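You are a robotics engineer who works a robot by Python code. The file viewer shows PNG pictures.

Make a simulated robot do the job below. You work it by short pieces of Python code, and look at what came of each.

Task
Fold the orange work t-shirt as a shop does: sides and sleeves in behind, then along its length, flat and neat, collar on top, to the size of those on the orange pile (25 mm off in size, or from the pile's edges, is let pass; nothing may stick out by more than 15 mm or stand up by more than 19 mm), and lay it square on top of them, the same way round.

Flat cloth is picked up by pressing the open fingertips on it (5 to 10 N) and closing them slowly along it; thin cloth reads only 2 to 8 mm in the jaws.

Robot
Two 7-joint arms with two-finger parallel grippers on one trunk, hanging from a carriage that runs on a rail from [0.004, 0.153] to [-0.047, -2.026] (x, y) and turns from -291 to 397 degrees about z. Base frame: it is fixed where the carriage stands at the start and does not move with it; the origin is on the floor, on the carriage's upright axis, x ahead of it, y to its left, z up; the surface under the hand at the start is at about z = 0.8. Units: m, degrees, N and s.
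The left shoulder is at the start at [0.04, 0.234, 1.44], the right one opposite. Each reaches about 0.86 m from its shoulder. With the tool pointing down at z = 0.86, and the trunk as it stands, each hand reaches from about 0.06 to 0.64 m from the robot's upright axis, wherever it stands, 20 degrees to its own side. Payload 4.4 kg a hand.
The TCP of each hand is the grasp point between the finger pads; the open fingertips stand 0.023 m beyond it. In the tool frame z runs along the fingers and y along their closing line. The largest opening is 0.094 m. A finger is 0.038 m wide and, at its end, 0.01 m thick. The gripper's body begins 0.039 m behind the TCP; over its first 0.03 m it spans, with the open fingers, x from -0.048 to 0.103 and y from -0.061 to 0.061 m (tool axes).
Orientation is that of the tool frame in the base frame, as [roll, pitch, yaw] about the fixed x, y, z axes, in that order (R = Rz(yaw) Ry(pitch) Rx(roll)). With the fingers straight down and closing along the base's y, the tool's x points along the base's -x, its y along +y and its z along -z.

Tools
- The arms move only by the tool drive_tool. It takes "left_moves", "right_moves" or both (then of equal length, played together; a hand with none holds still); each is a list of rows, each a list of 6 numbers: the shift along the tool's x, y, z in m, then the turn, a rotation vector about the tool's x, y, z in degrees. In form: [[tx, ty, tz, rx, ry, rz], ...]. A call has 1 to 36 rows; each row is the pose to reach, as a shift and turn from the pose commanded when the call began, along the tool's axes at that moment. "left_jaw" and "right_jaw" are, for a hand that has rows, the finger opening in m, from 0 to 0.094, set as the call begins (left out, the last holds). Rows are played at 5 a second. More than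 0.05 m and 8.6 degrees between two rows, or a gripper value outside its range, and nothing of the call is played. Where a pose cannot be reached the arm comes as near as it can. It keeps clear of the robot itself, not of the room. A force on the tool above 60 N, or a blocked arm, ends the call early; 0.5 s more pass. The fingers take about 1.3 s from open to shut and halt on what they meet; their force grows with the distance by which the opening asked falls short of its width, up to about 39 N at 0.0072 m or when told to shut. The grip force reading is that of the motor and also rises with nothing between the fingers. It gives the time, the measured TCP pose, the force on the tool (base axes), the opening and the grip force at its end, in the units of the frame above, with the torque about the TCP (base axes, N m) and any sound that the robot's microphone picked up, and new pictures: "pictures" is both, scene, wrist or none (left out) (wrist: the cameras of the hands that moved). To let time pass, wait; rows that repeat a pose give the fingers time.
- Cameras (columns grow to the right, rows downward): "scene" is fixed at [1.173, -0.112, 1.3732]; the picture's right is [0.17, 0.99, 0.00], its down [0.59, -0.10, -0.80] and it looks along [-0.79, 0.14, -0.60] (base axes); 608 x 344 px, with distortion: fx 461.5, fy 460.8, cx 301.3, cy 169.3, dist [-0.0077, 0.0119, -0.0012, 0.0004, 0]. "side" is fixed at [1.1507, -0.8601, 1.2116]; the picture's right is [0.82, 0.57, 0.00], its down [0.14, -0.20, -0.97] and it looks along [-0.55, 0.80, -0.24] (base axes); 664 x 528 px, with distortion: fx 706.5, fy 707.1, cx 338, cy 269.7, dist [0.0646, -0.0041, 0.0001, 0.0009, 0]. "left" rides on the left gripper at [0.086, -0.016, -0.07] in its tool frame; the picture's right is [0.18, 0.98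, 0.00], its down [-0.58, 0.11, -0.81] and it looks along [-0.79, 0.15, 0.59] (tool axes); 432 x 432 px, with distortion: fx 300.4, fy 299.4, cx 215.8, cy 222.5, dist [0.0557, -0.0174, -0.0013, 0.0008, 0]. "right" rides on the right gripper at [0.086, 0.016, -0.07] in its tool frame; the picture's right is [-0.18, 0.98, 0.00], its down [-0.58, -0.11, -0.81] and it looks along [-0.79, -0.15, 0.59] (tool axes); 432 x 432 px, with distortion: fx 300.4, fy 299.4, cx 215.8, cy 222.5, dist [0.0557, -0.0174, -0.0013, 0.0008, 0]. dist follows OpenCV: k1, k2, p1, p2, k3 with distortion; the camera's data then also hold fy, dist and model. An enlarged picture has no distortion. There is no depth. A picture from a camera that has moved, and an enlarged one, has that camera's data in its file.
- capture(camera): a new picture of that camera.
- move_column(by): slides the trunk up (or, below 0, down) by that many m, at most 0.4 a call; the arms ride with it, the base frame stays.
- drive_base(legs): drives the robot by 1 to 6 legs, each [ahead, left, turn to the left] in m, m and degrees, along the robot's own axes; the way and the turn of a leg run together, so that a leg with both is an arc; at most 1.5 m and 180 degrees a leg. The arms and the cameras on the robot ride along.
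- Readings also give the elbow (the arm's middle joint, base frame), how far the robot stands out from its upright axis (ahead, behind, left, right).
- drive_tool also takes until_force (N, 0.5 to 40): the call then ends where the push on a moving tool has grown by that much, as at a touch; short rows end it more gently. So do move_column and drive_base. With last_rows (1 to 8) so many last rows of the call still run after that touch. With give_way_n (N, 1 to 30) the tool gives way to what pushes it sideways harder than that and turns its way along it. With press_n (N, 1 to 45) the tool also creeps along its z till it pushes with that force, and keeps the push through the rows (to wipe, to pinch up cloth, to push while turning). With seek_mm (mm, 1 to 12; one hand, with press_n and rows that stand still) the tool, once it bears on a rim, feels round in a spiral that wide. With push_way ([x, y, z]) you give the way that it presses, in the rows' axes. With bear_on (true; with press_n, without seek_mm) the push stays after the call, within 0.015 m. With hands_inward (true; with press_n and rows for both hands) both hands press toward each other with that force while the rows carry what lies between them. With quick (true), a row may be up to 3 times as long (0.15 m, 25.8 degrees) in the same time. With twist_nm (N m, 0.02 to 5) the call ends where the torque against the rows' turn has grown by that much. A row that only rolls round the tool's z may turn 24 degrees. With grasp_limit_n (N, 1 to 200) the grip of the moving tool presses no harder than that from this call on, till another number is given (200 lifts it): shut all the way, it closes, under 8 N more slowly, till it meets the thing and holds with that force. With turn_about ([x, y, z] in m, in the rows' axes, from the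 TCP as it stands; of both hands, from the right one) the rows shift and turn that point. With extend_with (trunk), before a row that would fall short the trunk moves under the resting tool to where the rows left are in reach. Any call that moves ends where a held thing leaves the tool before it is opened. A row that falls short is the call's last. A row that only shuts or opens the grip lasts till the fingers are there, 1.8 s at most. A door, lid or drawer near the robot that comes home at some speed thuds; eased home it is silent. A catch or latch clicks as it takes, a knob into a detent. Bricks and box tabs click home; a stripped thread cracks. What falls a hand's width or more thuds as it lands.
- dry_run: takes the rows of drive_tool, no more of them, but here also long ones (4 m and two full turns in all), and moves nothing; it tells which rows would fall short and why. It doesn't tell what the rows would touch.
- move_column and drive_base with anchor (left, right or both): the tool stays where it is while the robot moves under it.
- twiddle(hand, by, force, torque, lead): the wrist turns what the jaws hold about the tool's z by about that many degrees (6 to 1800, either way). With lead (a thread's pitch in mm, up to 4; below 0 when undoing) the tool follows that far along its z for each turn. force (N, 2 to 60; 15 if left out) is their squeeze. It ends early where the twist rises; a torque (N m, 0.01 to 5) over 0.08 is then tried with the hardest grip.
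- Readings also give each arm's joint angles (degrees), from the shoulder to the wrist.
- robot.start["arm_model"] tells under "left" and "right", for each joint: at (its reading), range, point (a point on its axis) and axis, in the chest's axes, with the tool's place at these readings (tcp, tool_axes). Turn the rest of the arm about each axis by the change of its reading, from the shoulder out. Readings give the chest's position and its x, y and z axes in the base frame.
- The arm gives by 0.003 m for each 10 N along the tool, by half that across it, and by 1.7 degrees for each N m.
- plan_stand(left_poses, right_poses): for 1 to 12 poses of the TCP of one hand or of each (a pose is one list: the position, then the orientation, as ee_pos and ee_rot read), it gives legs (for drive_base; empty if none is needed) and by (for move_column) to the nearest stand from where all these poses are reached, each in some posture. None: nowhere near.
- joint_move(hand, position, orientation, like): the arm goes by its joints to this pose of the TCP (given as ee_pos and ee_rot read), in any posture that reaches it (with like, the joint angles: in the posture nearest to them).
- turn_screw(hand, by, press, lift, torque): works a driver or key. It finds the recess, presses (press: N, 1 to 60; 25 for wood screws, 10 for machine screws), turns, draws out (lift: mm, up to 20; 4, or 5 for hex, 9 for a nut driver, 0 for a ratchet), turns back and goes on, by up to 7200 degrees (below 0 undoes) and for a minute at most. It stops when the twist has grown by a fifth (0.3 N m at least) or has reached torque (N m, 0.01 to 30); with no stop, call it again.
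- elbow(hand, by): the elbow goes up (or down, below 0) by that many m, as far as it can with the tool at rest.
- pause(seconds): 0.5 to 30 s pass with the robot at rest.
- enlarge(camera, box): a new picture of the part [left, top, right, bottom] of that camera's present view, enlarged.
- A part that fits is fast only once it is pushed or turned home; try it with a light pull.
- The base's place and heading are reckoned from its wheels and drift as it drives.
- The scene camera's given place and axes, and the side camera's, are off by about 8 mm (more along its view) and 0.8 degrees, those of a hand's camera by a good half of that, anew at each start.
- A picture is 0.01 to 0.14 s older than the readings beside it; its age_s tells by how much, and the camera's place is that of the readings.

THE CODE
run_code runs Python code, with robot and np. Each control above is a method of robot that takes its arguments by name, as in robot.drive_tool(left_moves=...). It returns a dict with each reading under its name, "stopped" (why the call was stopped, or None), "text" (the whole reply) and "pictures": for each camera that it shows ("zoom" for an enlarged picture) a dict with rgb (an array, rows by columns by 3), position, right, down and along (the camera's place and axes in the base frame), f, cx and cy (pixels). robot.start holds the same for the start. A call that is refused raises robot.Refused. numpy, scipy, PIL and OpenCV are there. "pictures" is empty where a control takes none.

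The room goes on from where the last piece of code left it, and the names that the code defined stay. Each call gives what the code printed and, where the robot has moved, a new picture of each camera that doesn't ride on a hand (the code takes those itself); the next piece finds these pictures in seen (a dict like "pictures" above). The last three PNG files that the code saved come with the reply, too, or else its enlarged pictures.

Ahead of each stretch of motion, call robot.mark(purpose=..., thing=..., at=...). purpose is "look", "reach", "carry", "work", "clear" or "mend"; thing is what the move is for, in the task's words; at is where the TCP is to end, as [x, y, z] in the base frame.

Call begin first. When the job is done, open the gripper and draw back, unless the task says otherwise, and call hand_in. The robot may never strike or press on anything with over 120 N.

Request:
begin()

```text
The code runs in /workdir/runs/start0.
time_s: 0.0
left_ee_pos: [0.5007, 0.2539, 1.0485]
left_ee_rot: [180.0, 0.0, 180.0]
left_ft_force: [0.0, 0.0, 0.0]
left_torque: [0.0, 0.0, 0.0]
left_opening: 0.094
left_grasp_force: 0.1
left_joint angles: [20.3, -6.9, 10.3, 96.2, -11.0, -114.9, -12.1]
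left_elbow: [0.198, 0.195, 1.102]
right_ee_pos: [0.5464, -0.2254, 1.0327]
right_ee_rot: [180.0, 0.0, -180.0]
right_ft_force: [0.0, 0.0, 0.0]
right_torque: [0.0, 0.0, 0.0]
right_opening: 0.094
right_grasp_force: 0.1
right_joint angles: [36.8, 27.5, -42.8, 84.0, 43.0, -96.6, 33.7]
right_elbow: [0.263, -0.388, 1.18]
trunk travel left (down, up): [-0.577, 0.193]
robot x, y, heading: [0.0025, 0.0042, 0.0]
stands out: [0.6, 0.09, 0.32, 0.47]
chest position: [-0.0, -0.0, 1.4402]
chest axes: [[1.0, 0.0, 0.0], [0.0, 1.0, 0.0], [0.0, 0.0, 1.0]]
at 0 s; pictures: scene, side
```

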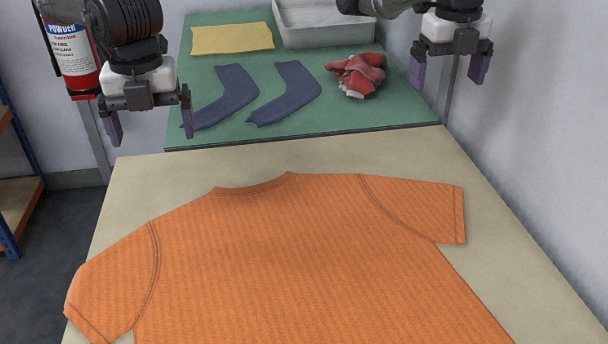

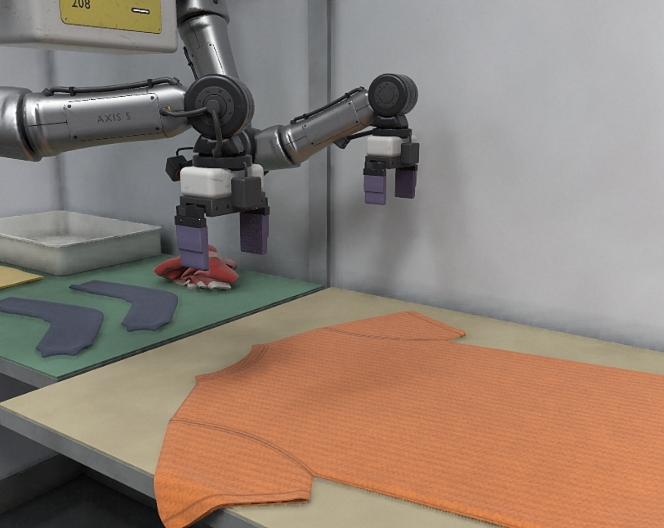

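```python
from PIL import Image
import json
print(robot.start.keys())
print(robot.start['arm_model'])
def save(p,name,s=1):
    im=Image.fromarray(p['rgb'])
    if s!=1: im=im.resize((int(im.width*s),int(im.height*s)),Image.LANCZOS)
    im.save(name)
L=robot.capture(camera='left'); R=robot.capture(camera='right')
print(L['text'])
for k,v in L['pictures']['left'].items():
    if k!='rgb': print(k,v)
save(L['pictures']['left'],'l.png',2); save(R['pictures']['right'],'r.png',2)
for k,v in robot.start['pictures']['scene'].items():
    if k!='rgb': print(k,v)
```

```text
dict_keys(['stopped', 'text', 'time_s', 'left_ee_pos', 'left_ee_rot', 'left_ft_force', 'left_torque', 'left_opening', 'left_grasp_force', 'left_joint angles', 'left_elbow', 'right_ee_pos', 'right_ee_rot', 'right_ft_force', 'right_torque', 'right_opening', 'right_grasp_force', 'right_joint angles', 'right_elbow', 'trunk travel left (down, up)', 'robot x, y, heading', 'stands out', 'chest position', 'chest axes', 'pictures', 'arm_model'])
{'left': {'at': [20.3, -6.88, 10.35, 96.24, -10.96, -114.87, -12.09], 'range': [[-66.0, 170.0], [-23.0, 147.0], [-147.0, 147.0], [2.0, 144.0], [-164.0, 164.0], [-115.0, 115.0], [-172.0, 172.0]], 'point': [[0.04, 0.1614, 0.0], [0.04, 0.2344, 0.0], [0.0787, 0.2209, -0.1046], [0.1981, 0.1951, -0.3387], [0.3044, 0.2118, -0.3227], [0.5007, 0.2539, -0.2297], [0.5007, 0.2539, -0.2847]], 'axis': [[0.0, -1.0, 0.0], [0.9379, 0.0, 0.3469], [-0.3444, 0.1197, 0.9311], [0.1276, -0.9767, 0.1728], [-0.8872, -0.1903, -0.4204], [0.2096, -0.9778, 0.0002], [0.0001, 0.0003, 1.0]], 'slides': [False, False, False, False, False, False, False], 'tcp': [0.5007, 0.2539, -0.3917], 'tool_axes': [[-1.0, -0.0001, 0.0001], [-0.0001, 1.0, -0.0003], [-0.0001, -0.0003, -1.0]]}, 'right': {'at': [36.83, 27.48, -42.76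, 84.02, 43.04, -96.6, 33.69], 'range': [[-66.0, 170.0], [-23.0, 147.0], [-147.0, 147.0], [2.0, 144.0], [-164.0, 164.0], [-115.0, 115.0], [-172.0, 172.0]], 'point': [[0.04, -0.1614, 0.0], [0.04, -0.2343, 0.0], [0.0997, -0.2862, -0.0798], [0.2634, -0.3883, -0.26], [0.3635, -0.3472, -0.2708], [0.5465, -0.2253, -0.2455], [0.5465, -0.2253, -0.3005]], 'axis': [[0.0, -1.0, 0.0], [-0.8004, 0.0, -0.5994], [0.5318, -0.4614, -0.7101], [0.3403, -0.6514, 0.6782], [0.8266, 0.551, 0.1144], [0.5546, -0.8321, 0.0002], [-0.0004, -0.0005, -1.0]], 'slides': [False, False, False, False, False, False, False], 'tcp': [0.5464, -0.2254, -0.4075], 'tool_axes': [[-1.0, 0.0001, 0.0004], [0.0001, 1.0, -0.0005], [-0.0004, -0.0005, -1.0]]}}
taken
position [0.415  0.2376 1.1191]
right [-1.843e-01  9.829e-01  7.000e-04]
down [0.5822 0.1087 0.8058]
along [ 0.7919  0.1489 -0.5922]
f 300.4
cx 215.8
cy 222.5
fy 299.4
dist [ 0.0557 -0.0174 -0.0013  0.0008  0.    ]
model radial
age_s 0.033
position [ 1.173  -0.112   1.3732]
right [0.1688 0.9857 0.    ]
down [ 0.5874 -0.1006 -0.803 ]
along [-0.7915  0.1355 -0.596 ]
f 461.5
cx 301.3
cy 169.3
fy 460.8
dist [-0.0077  0.0119 -0.0012  0.0004  0.    ]
model radial
age_s 0.046
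at 0 s; pictures: l.png, r.png
```

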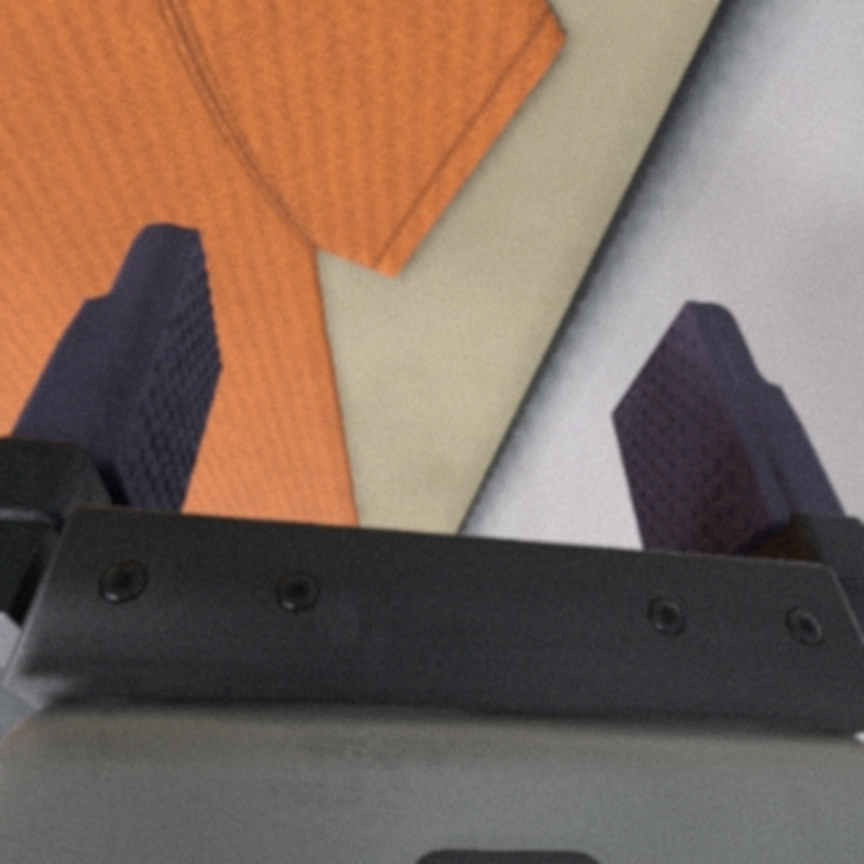

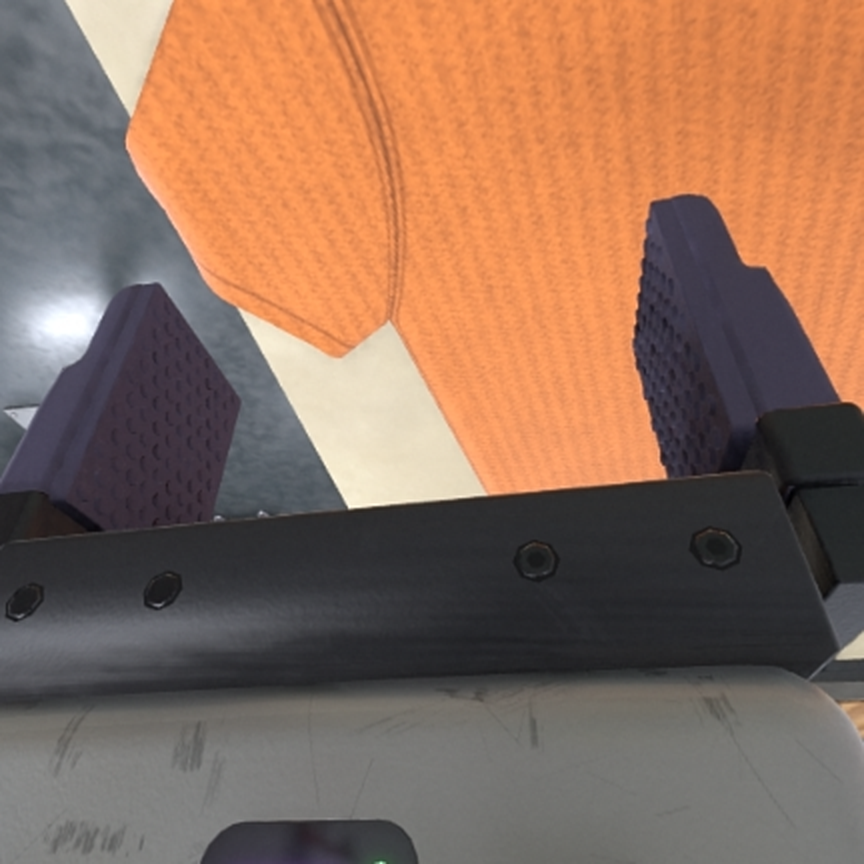

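```python
import cv2
from scipy.spatial.transform import Rotation as Rot
def cam(p):
    K=np.array([[p['f'],0,p['cx']],[0,p.get('fy',p['f']),p['cy']],[0,0,1.]])
    d=np.array(p.get('dist',[0,0,0,0,0]),float) if p.get('dist',None) is not None else np.zeros(5)
    Rm=np.array([p['right'],p['down'],p['along']],float)
    return K,d,Rm,np.array(p['position'],float)
def proj(p,X):
    K,d,Rm,c=cam(p)
    Y=(np.asarray(X,float).reshape(-1,3)-c)@Rm.T
    x=Y[:,0]/Y[:,2];y=Y[:,1]/Y[:,2];r2=x*x+y*y
    s=1+d[0]*r2+d[1]*r2*r2+d[4]*r2**3
    xd=x*s+2*d[2]*x*y+d[3]*(r2+2*x*x); yd=y*s+d[2]*(r2+2*y*y)+2*d[3]*x*y
    uv=np.stack([K[0,0]*xd+K[0,2],K[1,1]*yd+K[1,2]],1)
    uv[(Y[:,2]<=0)|(r2>2.0)]=-1e4
    return uv
def ray(p,uv):
    K,d,Rm,c=cam(p)
    n=cv2.undistortPoints(np.asarray(uv,float).reshape(-1,1,2),K,d).reshape(-1,2)
    v=np.c_[n,np.ones(len(n))]@Rm
    return c,v/np.linalg.norm(v,axis=1)[:,None]
def bp(p,uv,z=0.8):
    c,v=ray(p,uv)
    return c+v*((z-c[2])/v[:,2])[:,None]
def tri(obs):
    A=np.zeros((3,3));b=np.zeros(3)
    for p,uv in obs:
        c,v=ray(p,uv);v=v[0];M=np.eye(3)-np.outer(v,v);A+=M;b+=M@c
    X=np.linalg.solve(A,b)
    return X,[np.round(proj(p,X)[0]-uv,1) for p,uv in obs]
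def ortho(p,xr=(0.0,1.3),yr=(-0.7,0.6),z=0.8,res=0.0015,grid=0.1):
    # image: up = +x, left = +y
    xs=np.arange(xr[1],xr[0],-res); ys=np.arange(yr[1],yr[0],-res)
    X,Y=np.meshgrid(xs,ys,indexing='ij')
    uv=proj(p,np.stack([X.ravel(),Y.ravel(),np.full(X.size,z)],1)).reshape(X.shape+(2,)).astype(np.float32)
    im=cv2.remap(np.ascontiguousarray(p['rgb']),uv[...,0],uv[...,1],cv2.INTER_CUBIC)
    if grid:
        ov=im.copy()
        for x in np.arange(np.ceil(xr[0]/grid)*grid,xr[1],grid):
            r=int(round((xr[1]-x)/res)); cv2.line(ov,(0,r),(im.shape[1],r),(0,255,255),1)
        for y in np.arange(np.ceil(yr[0]/grid)*grid,yr[1],grid):
            c=int(round((yr[1]-y)/res)); cv2.line(ov,(c,0),(c,im.shape[0]),(0,255,255),1)
        im=cv2.addWeighted(ov,0.3,im,0.7,0)
        for x in np.arange(np.ceil(xr[0]/grid)*grid,xr[1],grid):
            r=int(round((xr[1]-x)/res)); cv2.putText(im,'%.2f'%x,(2,r-2),0,0.4,(255,255,255),1)
        for y in np.arange(np.ceil(yr[0]/grid)*grid,yr[1],grid):
            c=int(round((yr[1]-y)/res)); cv2.putText(im,'%.2f'%y,(c+2,12),0,0.4,(255,255,255),1)
    return im
S0=robot.start['pictures']['scene'];D0=robot.start['pictures']['side'];L0=L['pictures']['left'];R0=R['pictures']['right']
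Image.fromarray(ortho(S0)).save('a.png');Image.fromarray(ortho(D0)).save('b.png')
Image.fromarray(np.maximum(ortho(L0),ortho(R0))).save('c.png')
```

```text
at 0 s; pictures: a.png, b.png, c.png
```

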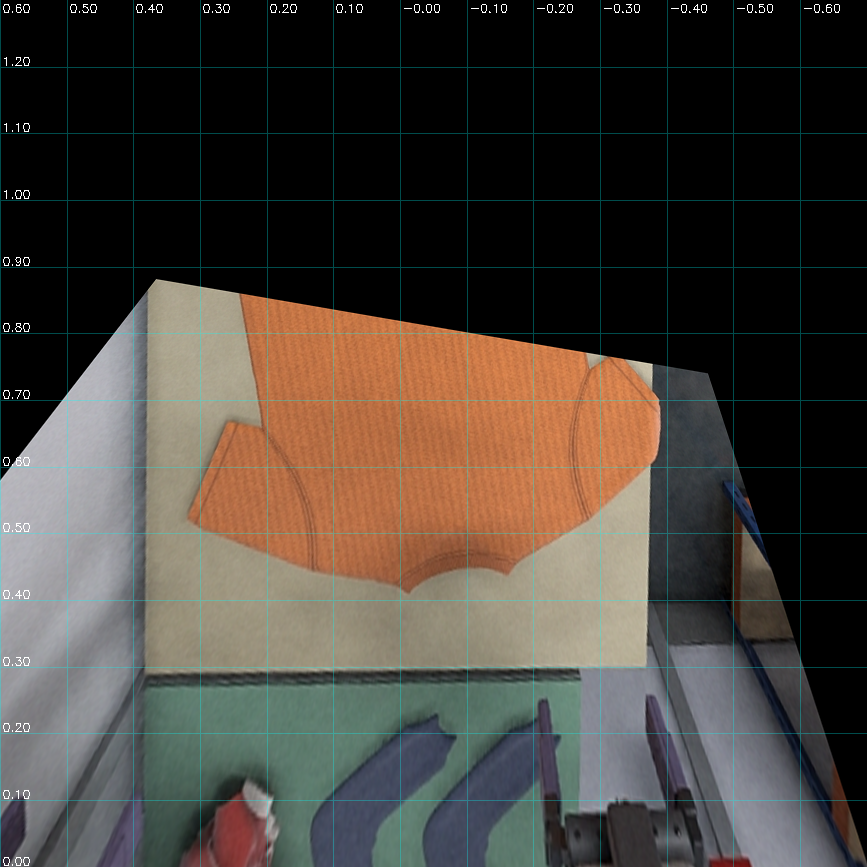

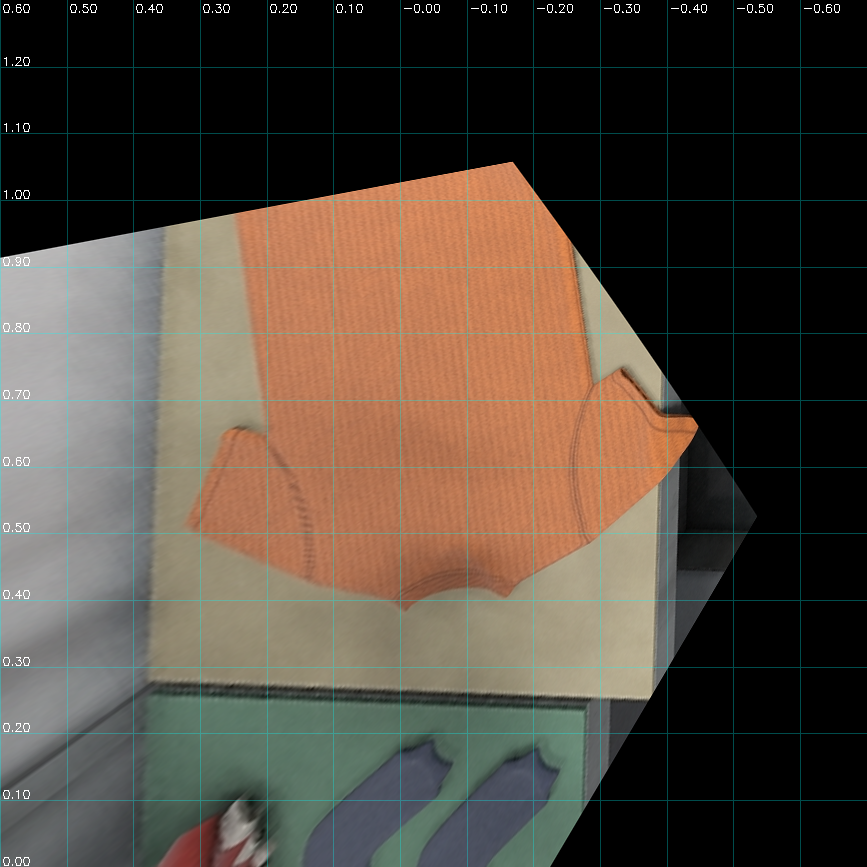

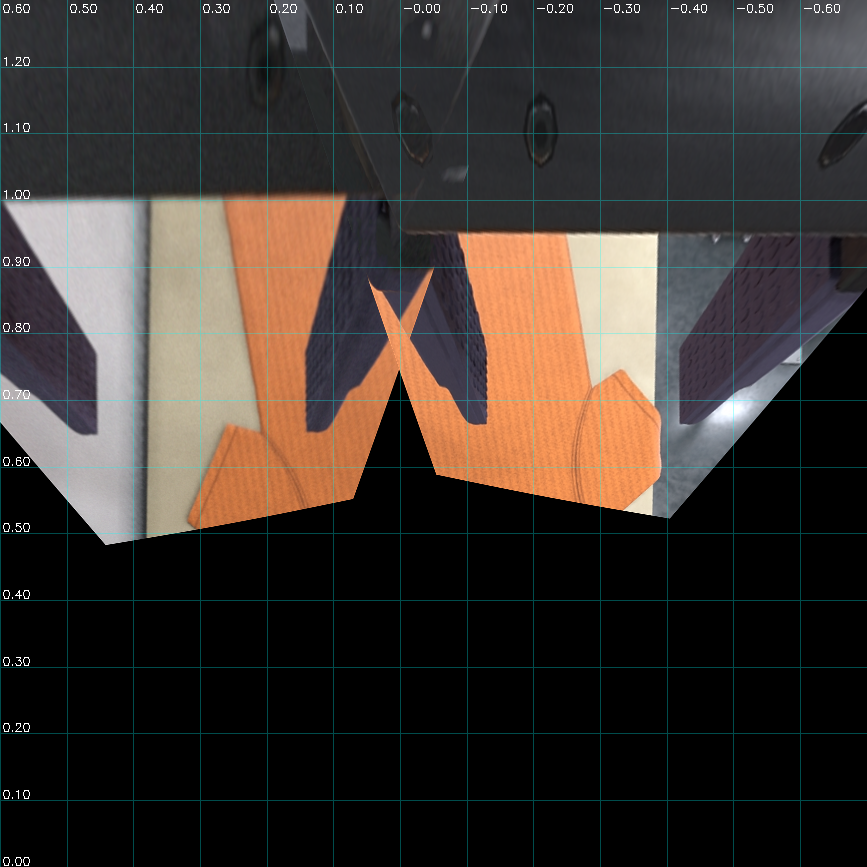

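```python
z=robot.enlarge(camera='scene',box=[190,150,330,230]); save(z['pictures']['zoom'],'a.png')
print(z['pictures']['zoom']['rgb'].shape, {k:v for k,v in z['pictures']['zoom'].items() if k!='rgb'})
z=robot.enlarge(camera='side',box=[150,310,350,440]); save(z['pictures']['zoom'],'b.png')
z=robot.enlarge(camera='scene',box=[0,0,200,344]); save(z['pictures']['zoom'],'c.png')
```

```text
(346, 608, 3) {'position': array([ 1.173 , -0.112 ,  1.3732]), 'right': array([0.1688, 0.9857, 0.    ]), 'down': array([ 0.5874, -0.1006, -0.803 ]), 'along': array([-0.7915,  0.1355, -0.596 ]), 'f': 1988.9, 'cx': 482.1, 'cy': 83.0, 'age_s': 0.046}
at 0 s; pictures: a.png, b.png, c.png
```

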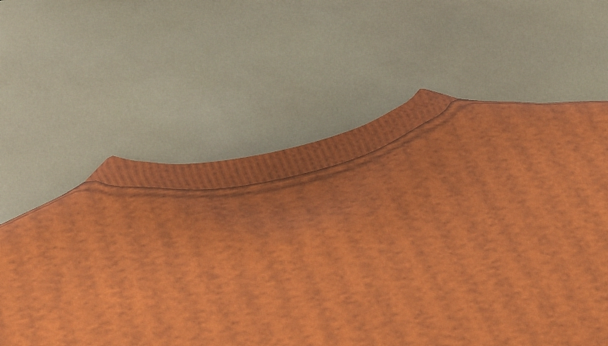

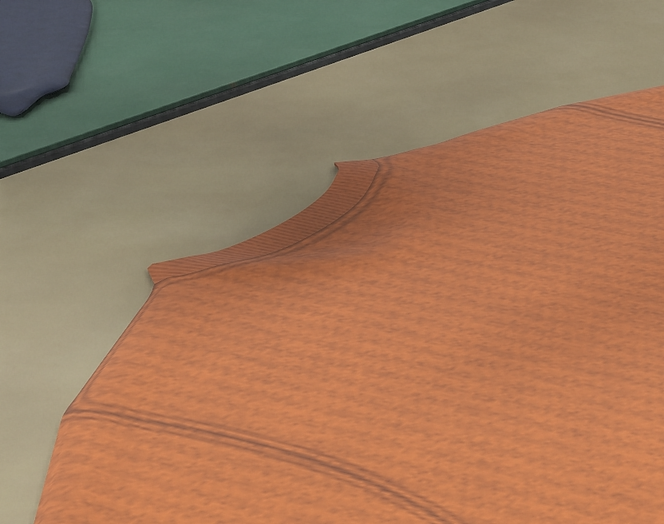

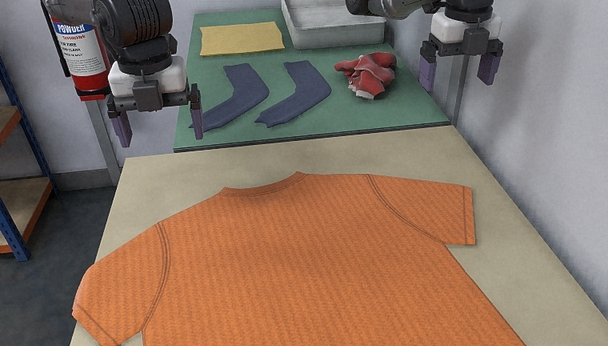

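```python
from scipy.spatial.transform import Slerp
RD=Rot.from_euler('xyz',[180,0,180],degrees=True)
def ori(yaw=0,tilt=0,roll=0):
    # tool down, then fingers tilted toward +x by tilt (toward +y by roll), then turned about base z by yaw
    return Rot.from_euler('z',yaw,degrees=True)*Rot.from_euler('y',-tilt,degrees=True)*Rot.from_euler('x',roll,degrees=True)*RD
st={'r':robot.start}
def upd(r):
    if 'left_ee_pos' in r: st['r']=r
    return r
def pose(h):
    r=st['r']; return np.array(r[h+'_ee_pos'],float),Rot.from_euler('xyz',r[h+'_ee_rot'],degrees=True)
def rows_of(h,poses,base=None):
    p0,R0_=base if base is not None else pose(h)
    return [list(map(float,np.r_[R0_.inv().apply(p-p0),(R0_.inv()*Rr).as_rotvec(degrees=True)])) for p,Rr in poses]
def interp(way,n,ease=True):
    # way: list of (p,R); evenly by combined length
    P=np.array([w[0] for w in way]);Rs=Rot.concatenate([w[1] for w in way])
    d=[max(np.linalg.norm(P[i+1]-P[i])/0.05,np.degrees((Rs[i].inv()*Rs[i+1]).magnitude())/8.6,1e-6) for i in range(len(way)-1)]
    s=np.r_[0,np.cumsum(d)]; sl=Slerp(s,Rs)
    u=np.arange(1,n+1)/n
    if ease: u=0.5*u+0.5*(1-np.cos(np.pi*u))/2
    t=np.clip(u*s[-1],0,s[-1])
    return [(np.array([np.interp(x,s,P[:,k]) for k in range(3)]),sl(x)) for x in t]
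def need(way):
    return sum(max(np.linalg.norm(way[i+1][0]-way[i][0])/0.05,np.degrees((way[i][1].inv()*way[i+1][1]).magnitude())/8.6) for i in range(len(way)-1))
def brief(r):
    print('stopped:',r.get('stopped'),'t',r.get('time_s'))
    for h in('left','right'):
        if h+'_ee_pos' in r: print(h,r[h+'_ee_pos'],r[h+'_ee_rot'],'F',r[h+'_ft_force'],'open',r[h+'_opening'],'grip',r[h+'_grasp_force'],'q',r[h+'_joint angles'],'elb',r[h+'_elbow'])
    print('base',r.get('robot x, y, heading'),'chest',r.get('chest position'))
def go(left=None,right=None,speed=1.0,dry=False,ease=True,n=None,**kw):
    ways={h:[pose(h)]+[(np.array(p,float),Rr) for p,Rr in w] for h,w in(('left',left),('right',right)) if w}
    if n is None: n=max(1,int(np.ceil(max(need(w) for w in ways.values())*(1.33 if ease else 1.03)/speed)))
    args={h+'_moves':rows_of(h,interp(w,n,ease)) for h,w in ways.items()}
    if dry:
        r=robot.dry_run(**args); print(n,r['text']); return r
    r=upd(robot.drive_tool(**args,**kw)); brief(r); return r
go(left=[([0.52,0.12,1.22],ori(-15,10))],right=[([0.42,-0.42,1.25],ori(-90,28))],dry=True)
```

```text
15 left hand would fall short: row 3, 4, 5, 6, 7, 8, 9, 10, 11, 12, 13, 14, 15 (row 3: the arm would meet the robot's body; short by 0.01 m and 1.0 degrees; another posture of the arm reaches the last pose; with extend_with the robot looks for a place from which the rows are in reach)
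at 0 s; pictures: scene, side
```

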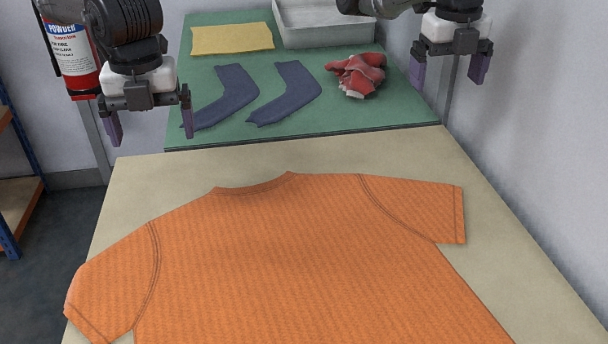

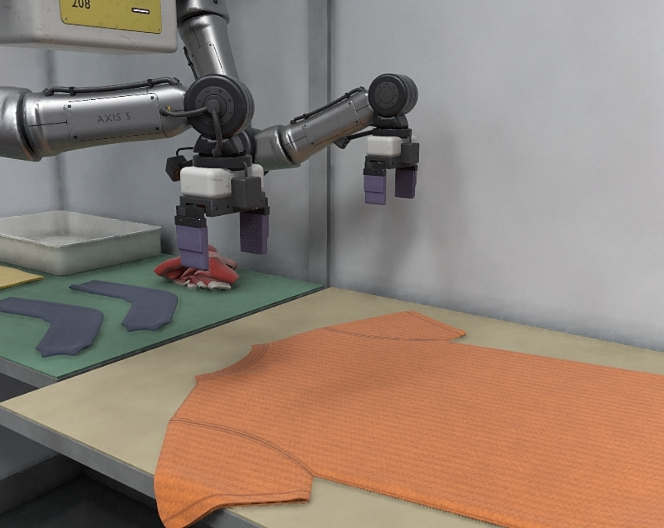

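```python
for p,o in [([0.58,0.22,1.15],ori(-22,14)),([0.58,0.25,1.14],ori(-25,15)),([0.6,0.18,1.16],ori(-20,15))]:
    go(left=[(p,o)],right=[([0.42,-0.42,1.25],ori(-90,28))],dry=True)
```

```text
15 every row is in reach
15 every row is in reach
15 every row is in reach
at 0 s; pictures: scene, side
```

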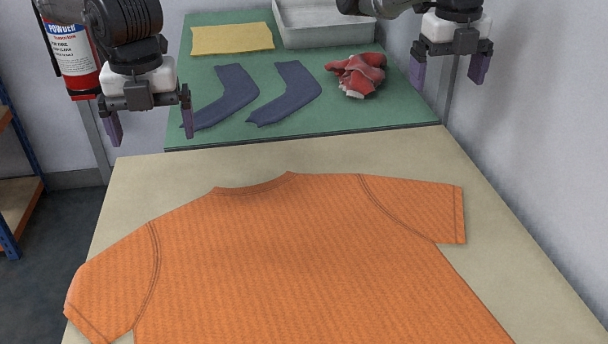

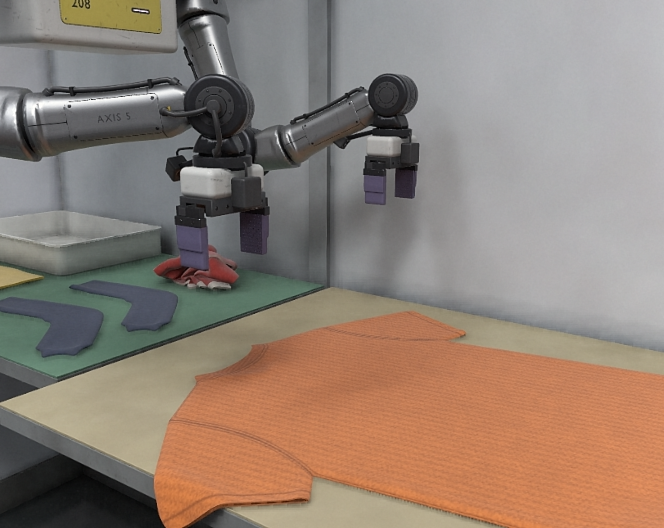

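```python
robot.mark(purpose='look',thing='orange pile and the hem of the t-shirt',at=[0.42,-0.42,1.25])
r=go(left=[([0.6,0.18,1.16],ori(-22,15))],right=[([0.42,-0.42,1.25],ori(-90,28))],pictures='wrist')
L1=r['pictures']['left'];R1=r['pictures']['right']
def saveflip(p,name,s=2):
    im=Image.fromarray(p['rgb'][::-1,::-1]); im.resize((im.width*s,im.height*s),Image.LANCZOS).save(name)
saveflip(L1,'a.png');saveflip(R1,'b.png')
Image.fromarray(ortho(L1,xr=(0.4,1.7))).save('c.png')
```

```text
stopped: None t 3.5
left [0.6002, 0.18, 1.1602] [179.9, 14.9, 158.0] F [0.7, -0.6, 1.0] open 0.094 grip 0.2 q [35.0, -8.5, 3.3, 90.8, -4.0, -111.5, -22.8] elb [0.278, 0.181, 1.155]
right [0.4202, -0.42, 1.2503] [-179.9, 27.8, 90.1] F [1.9, -0.6, 0.5] open 0.094 grip 0.1 q [61.4, 68.9, -64.3, 121.5, 61.6, -114.9, 135.0] elb [0.188, -0.574, 1.375]
base [0.0025, 0.0042, 0.0] chest [-0.0, 0.0001, 1.4404]
at 4 s; pictures: scene, side, a.png, b.png, c.png
```

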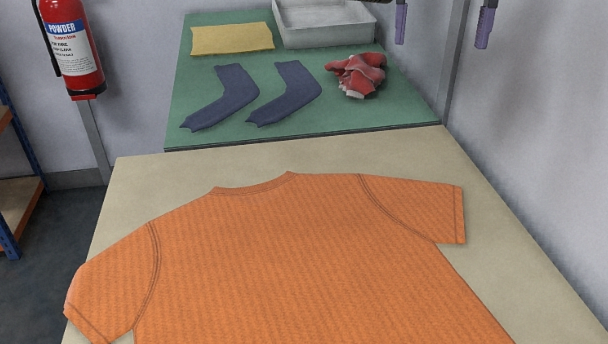

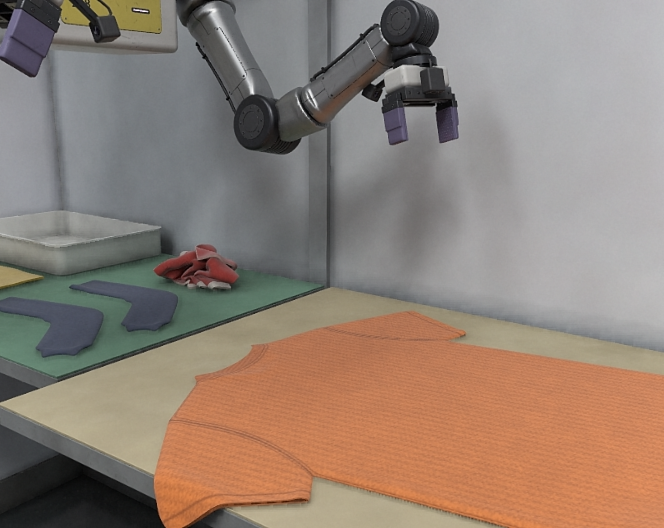

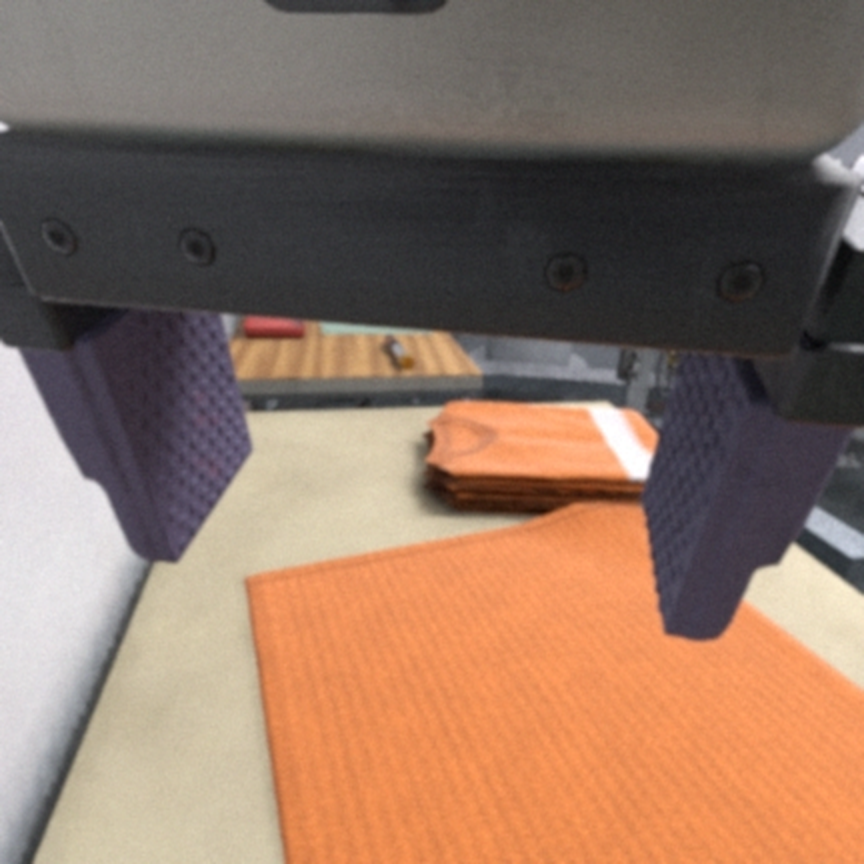

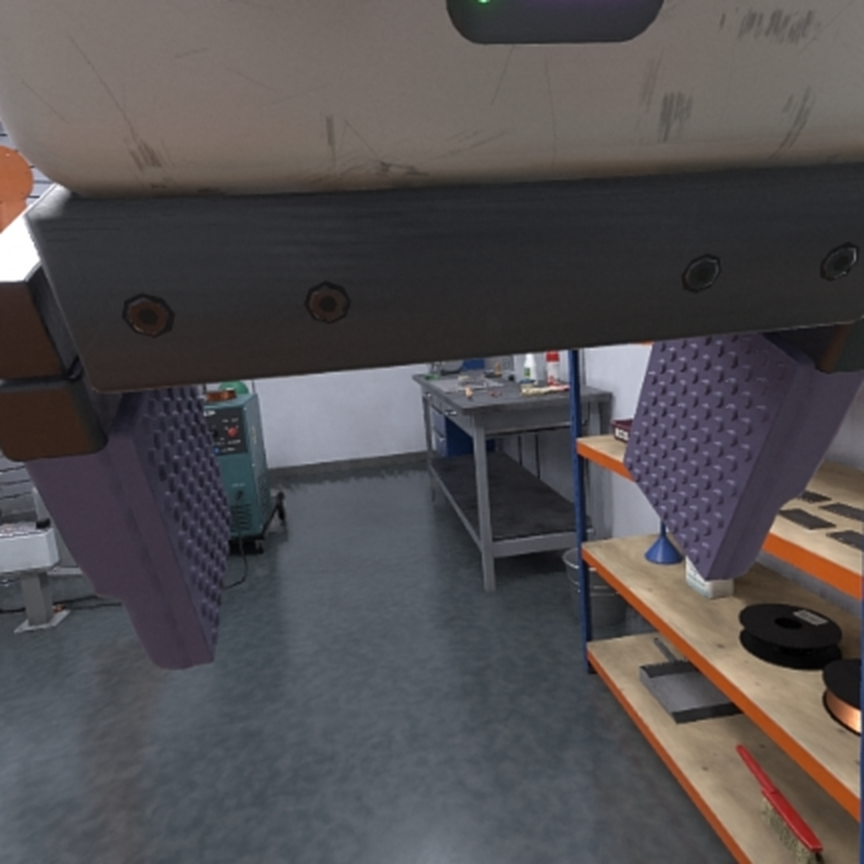

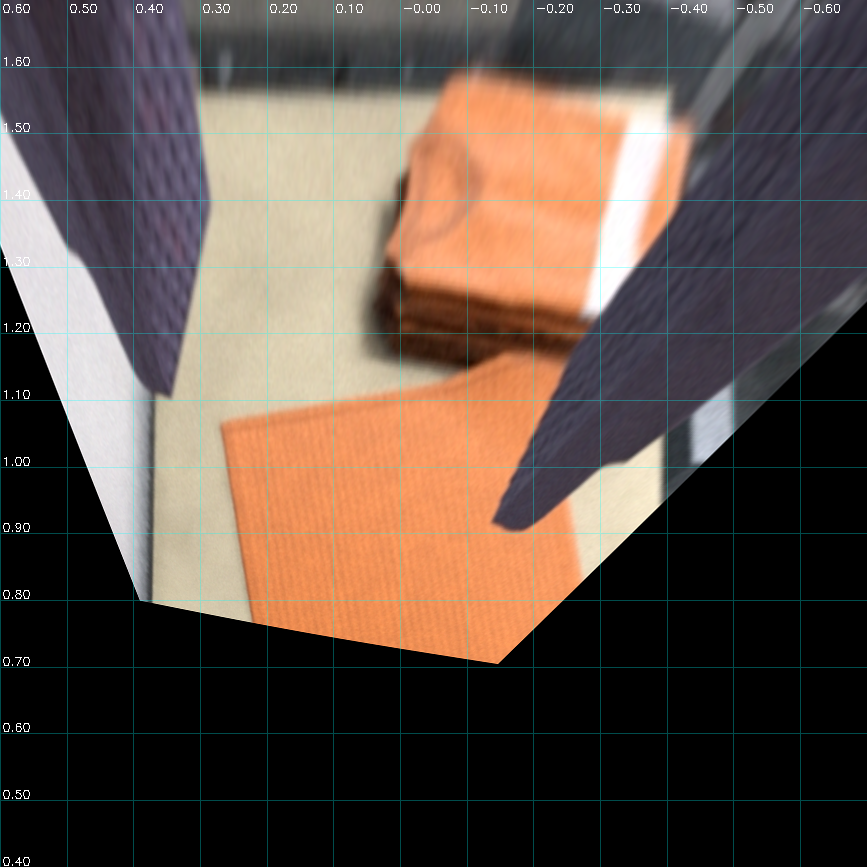

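```python
z=robot.enlarge(camera='left',box=[90,150,250,250]); Z1=z['pictures']['zoom']; saveflip(Z1,'a.png')
print({k:v for k,v in Z1.items() if k!='rgb'})
z=robot.enlarge(camera='left',box=[150,170,350,300]); Z2=z['pictures']['zoom']; saveflip(Z2,'b.png')
def P6(p,Rr): return list(map(float,np.r_[p,Rr.as_euler('xyz',degrees=True)]))
for x in (0.8,0.9,1.0,1.05,1.1,1.15,1.25):
    for t in (0,45,85):
        try:
            r=robot.plan_stand(right_poses=[P6([x,-0.17,0.88],ori(0,t))])
            print(x,t,r['text'][:200])
        except Exception as e: print(x,t,'ERR',e)
```

```text
{'position': array([0.5008, 0.2026, 1.2061]), 'right': array([ 0.2022,  0.9783, -0.0456]), 'down': array([ 0.3693, -0.033 ,  0.9287]), 'along': array([ 0.9071, -0.2047, -0.368 ]), 'f': 816.7, 'cx': 339.1, 'cy': 276.8, 'age_s': 0.04}
0.8 0 legs: [[0.0, 0.0, 60.0]]
by: -0.4
0.8 45 legs: [[0.0, 0.0, 30.0]]
by: -0.3
0.8 85 legs: [[0.0, 0.0, 15.0]]
by: -0.4
0.9 0 legs: None
by: None
0.9 45 legs: [[0.0, 0.0, 60.0]]
by: -0.4
0.9 85 legs: [[0.0, 0.0, 60.0]]
by: -0.4
1.0 0 legs: None
by: None
1.0 45 legs: [[-0.0011, -0.0489, 0.0], [0.0, 0.0, 60.0]]
by: -0.4
1.0 85 legs: [[0.0, 0.0, 60.0]]
by: -0.4
1.05 0 legs: None
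by: None
1.05 45 legs: None
by: None
1.05 85 legs: None
by: None
1.1 0 legs: None
by: None
1.1 45 legs: None
by: None
1.1 85 legs: None
by: None
1.15 0 legs: None
by: None
1.15 45 legs: None
by: None
1.15 85 legs: None
by: None
1.25 0 legs: None
by: None
1.25 45 legs: None
by: None
1.25 85 legs: None
by: None
at 4 s; pictures: scene, side, a.png, b.png
```

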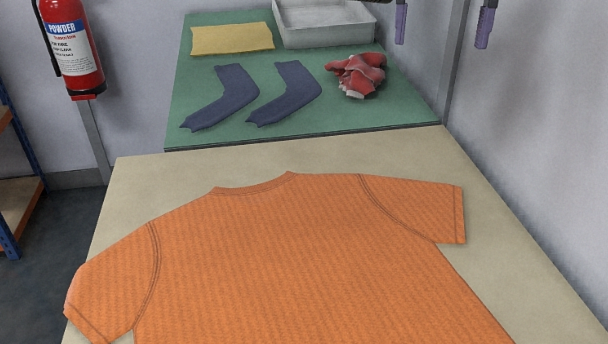

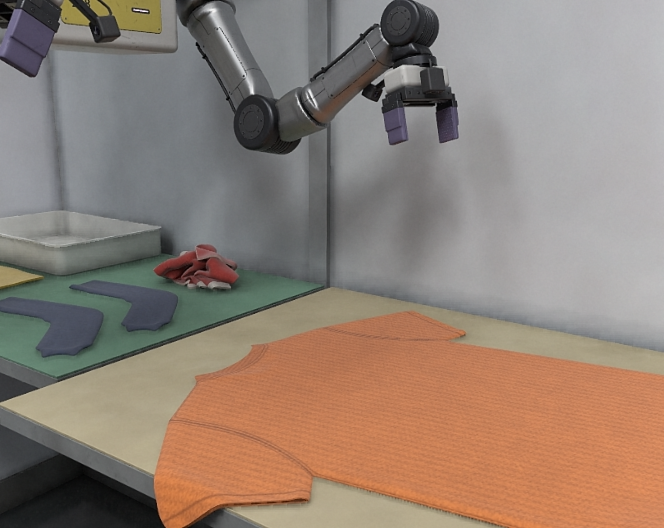

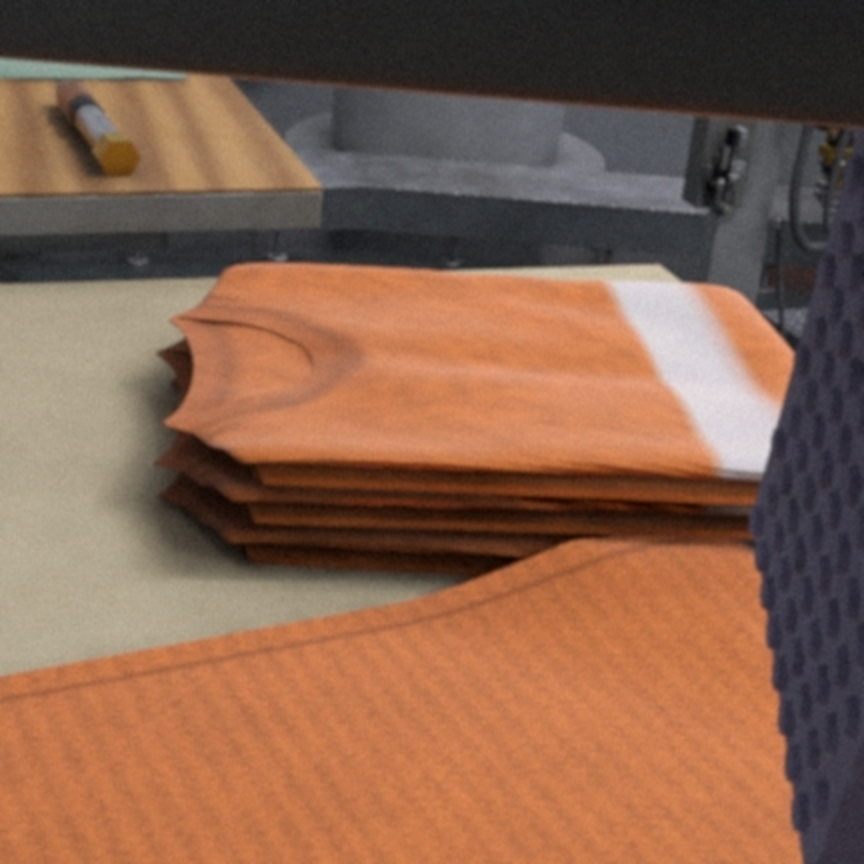

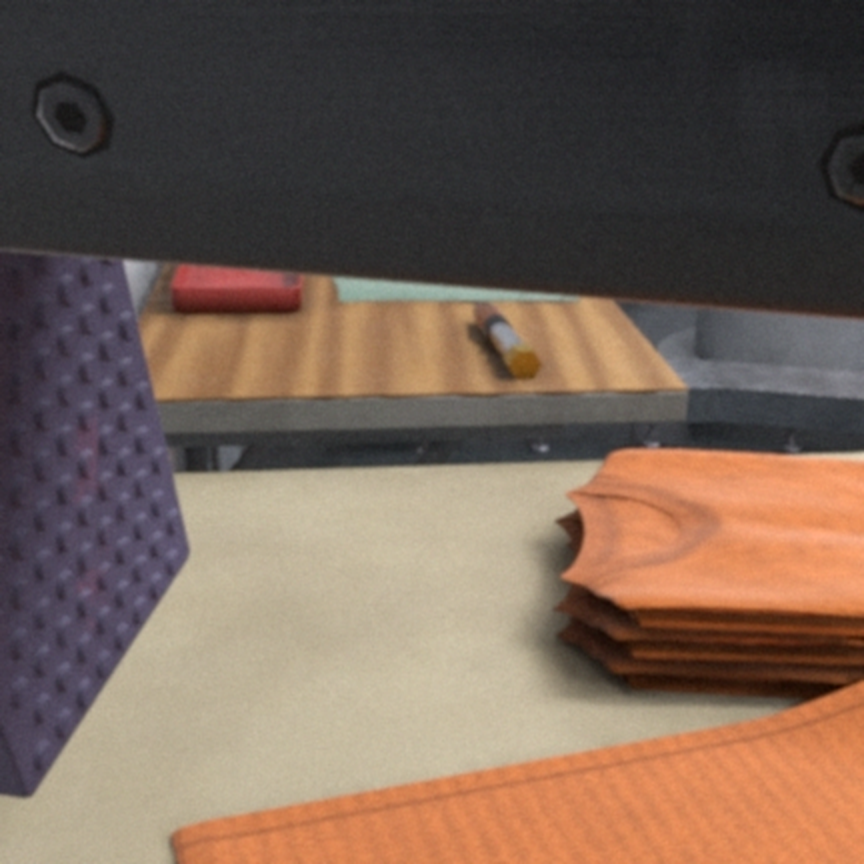

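```python
z=robot.enlarge(camera='scene',box=[170,0,430,150]); save(z['pictures']['zoom'],'a.png',2)
z=robot.enlarge(camera='side',box=[0,190,260,390]); save(z['pictures']['zoom'],'b.png',1.5)
z=robot.enlarge(camera='right',box=[0,0,200,260]); saveflip(z['pictures']['zoom'],'c.png',2)
```

```text
at 4 s; pictures: a.png, b.png, c.png
```

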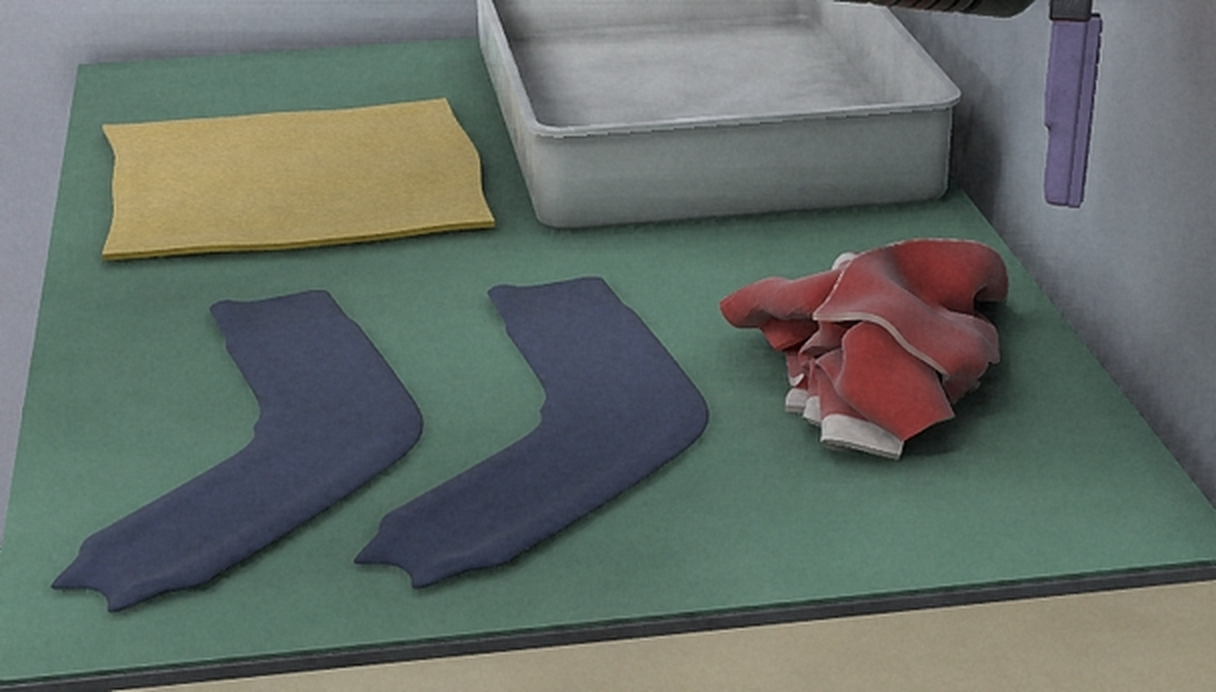

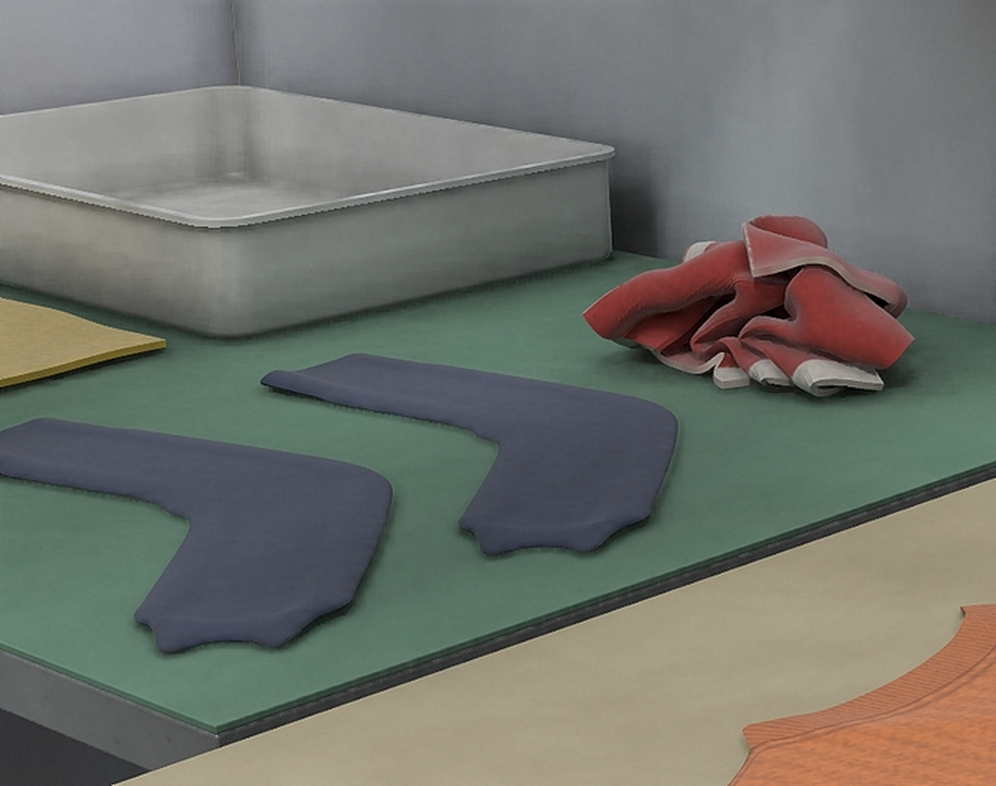

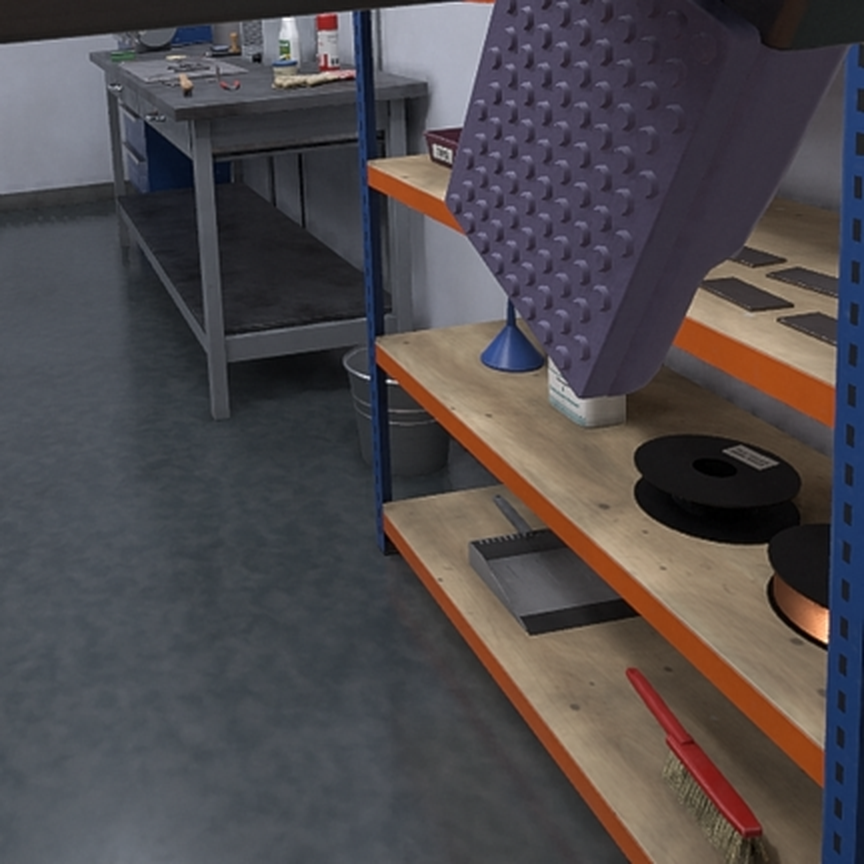

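```python
AM=robot.start['arm_model']
def fk(h,q,full=False):
    m=AM[h]; T=np.eye(4); pts=[]
    for i in range(7):
        a=np.array(m['axis'][i]);a=a/np.linalg.norm(a);p=np.array(m['point'][i])
        pts.append(T[:3,:3]@p+T[:3,3])
        Rm=Rot.from_rotvec(a*np.radians(q[i]-m['at'][i])).as_matrix()
        Ti=np.eye(4);Ti[:3,:3]=Rm;Ti[:3,3]=p-Rm@p;T=T@Ti
    P=T[:3,:3]@np.array(m['tcp'])+T[:3,3]; A=T[:3,:3]@np.array(m['tool_axes']).T
    return (P,A,np.array(pts)) if full else (P,A)
r=st['r']
for h in('left','right'):
    P,A,pts=fk(h,r[h+'_joint angles'],True); print(h,P+r['chest position'],r[h+'_ee_pos'],Rot.from_matrix(A).as_euler('xyz',degrees=True))
    print(np.linalg.norm(pts[3]-pts[1]),np.linalg.norm(pts[5]-pts[3]),np.linalg.norm(P-pts[5]))
    for e in (2,5,10,15,20,30,40):
        q=np.array(r[h+'_joint angles'],float);q[3]=e
        P,A,pts=fk(h,q,True);print(e,round(np.linalg.norm(pts[5]-pts[1]),4),end='; ')
    print()
go(right=[([0.5,-0.36,1.25],ori(-55,22)),([0.70,-0.22,1.25],ori(12,16))],dry=True)
```

```text
left [0.60050339 0.18031079 1.16087672] [0.6002, 0.18, 1.1602] [179.82362577  14.98704586 158.02925098]
0.3758433136437382 0.32696356859370274 0.16199999993671949
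2 0.701; 5 0.7021; 10 0.7028; 15 0.7022; 20 0.7003; 30 0.6925; 40 0.6794; 
right [ 0.42029374 -0.41997207  1.25023224] [0.4202, -0.42, 1.2503] [-179.89228252   27.85801839   90.07678754]
0.3757973726421907 0.3269944883473921 0.1620000837903911
2 0.701; 5 0.7021; 10 0.7028; 15 0.7022; 20 0.7003; 30 0.6924; 40 0.6794; 
16 every row is in reach
at 4 s; pictures: scene, side
```

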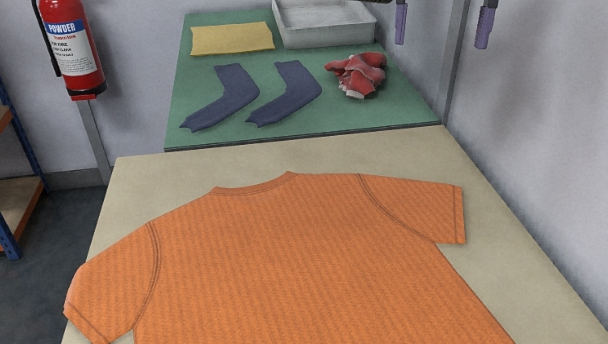

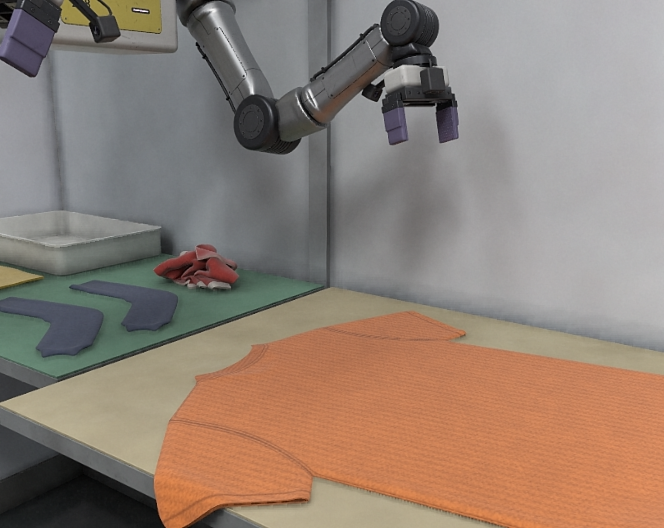

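```python
robot.mark(purpose='look',thing='orange pile',at=[0.70,-0.22,1.25])
r=go(right=[([0.5,-0.36,1.25],ori(-55,22)),([0.70,-0.22,1.25],ori(12,16))],pictures='wrist')
R2=r['pictures']['right']; saveflip(R2,'a.png')
z=robot.enlarge(camera='right',box=[120,90,320,290]); Z3=z['pictures']['zoom']; saveflip(Z3,'b.png',2)
Image.fromarray(ortho(R2,xr=(0.7,1.7),yr=(-0.55,0.45),res=0.001)).save('c.png')
```

```text
stopped: None t 7.1
left [0.6004, 0.18, 1.16] [179.9, 15.1, 158.0] F [0.7, -0.4, 0.5] open 0.094 grip 0.1 q [34.9, -8.6, 3.3, 90.9, -4.0, -111.3, -22.8] elb [0.277, 0.18, 1.154]
right [0.7004, -0.2199, 1.2491] [-179.7, 15.9, -168.1] F [-1.2, 0.5, 2.9] open 0.094 grip 0.0 q [77.0, 29.2, -71.0, 67.4, 68.0, -82.6, 23.5] elb [0.375, -0.391, 1.373]
base [0.0025, 0.0042, 0.0] chest [0.0001, 0.0002, 1.4401]
at 7 s; pictures: scene, side, a.png, b.png, c.png
```

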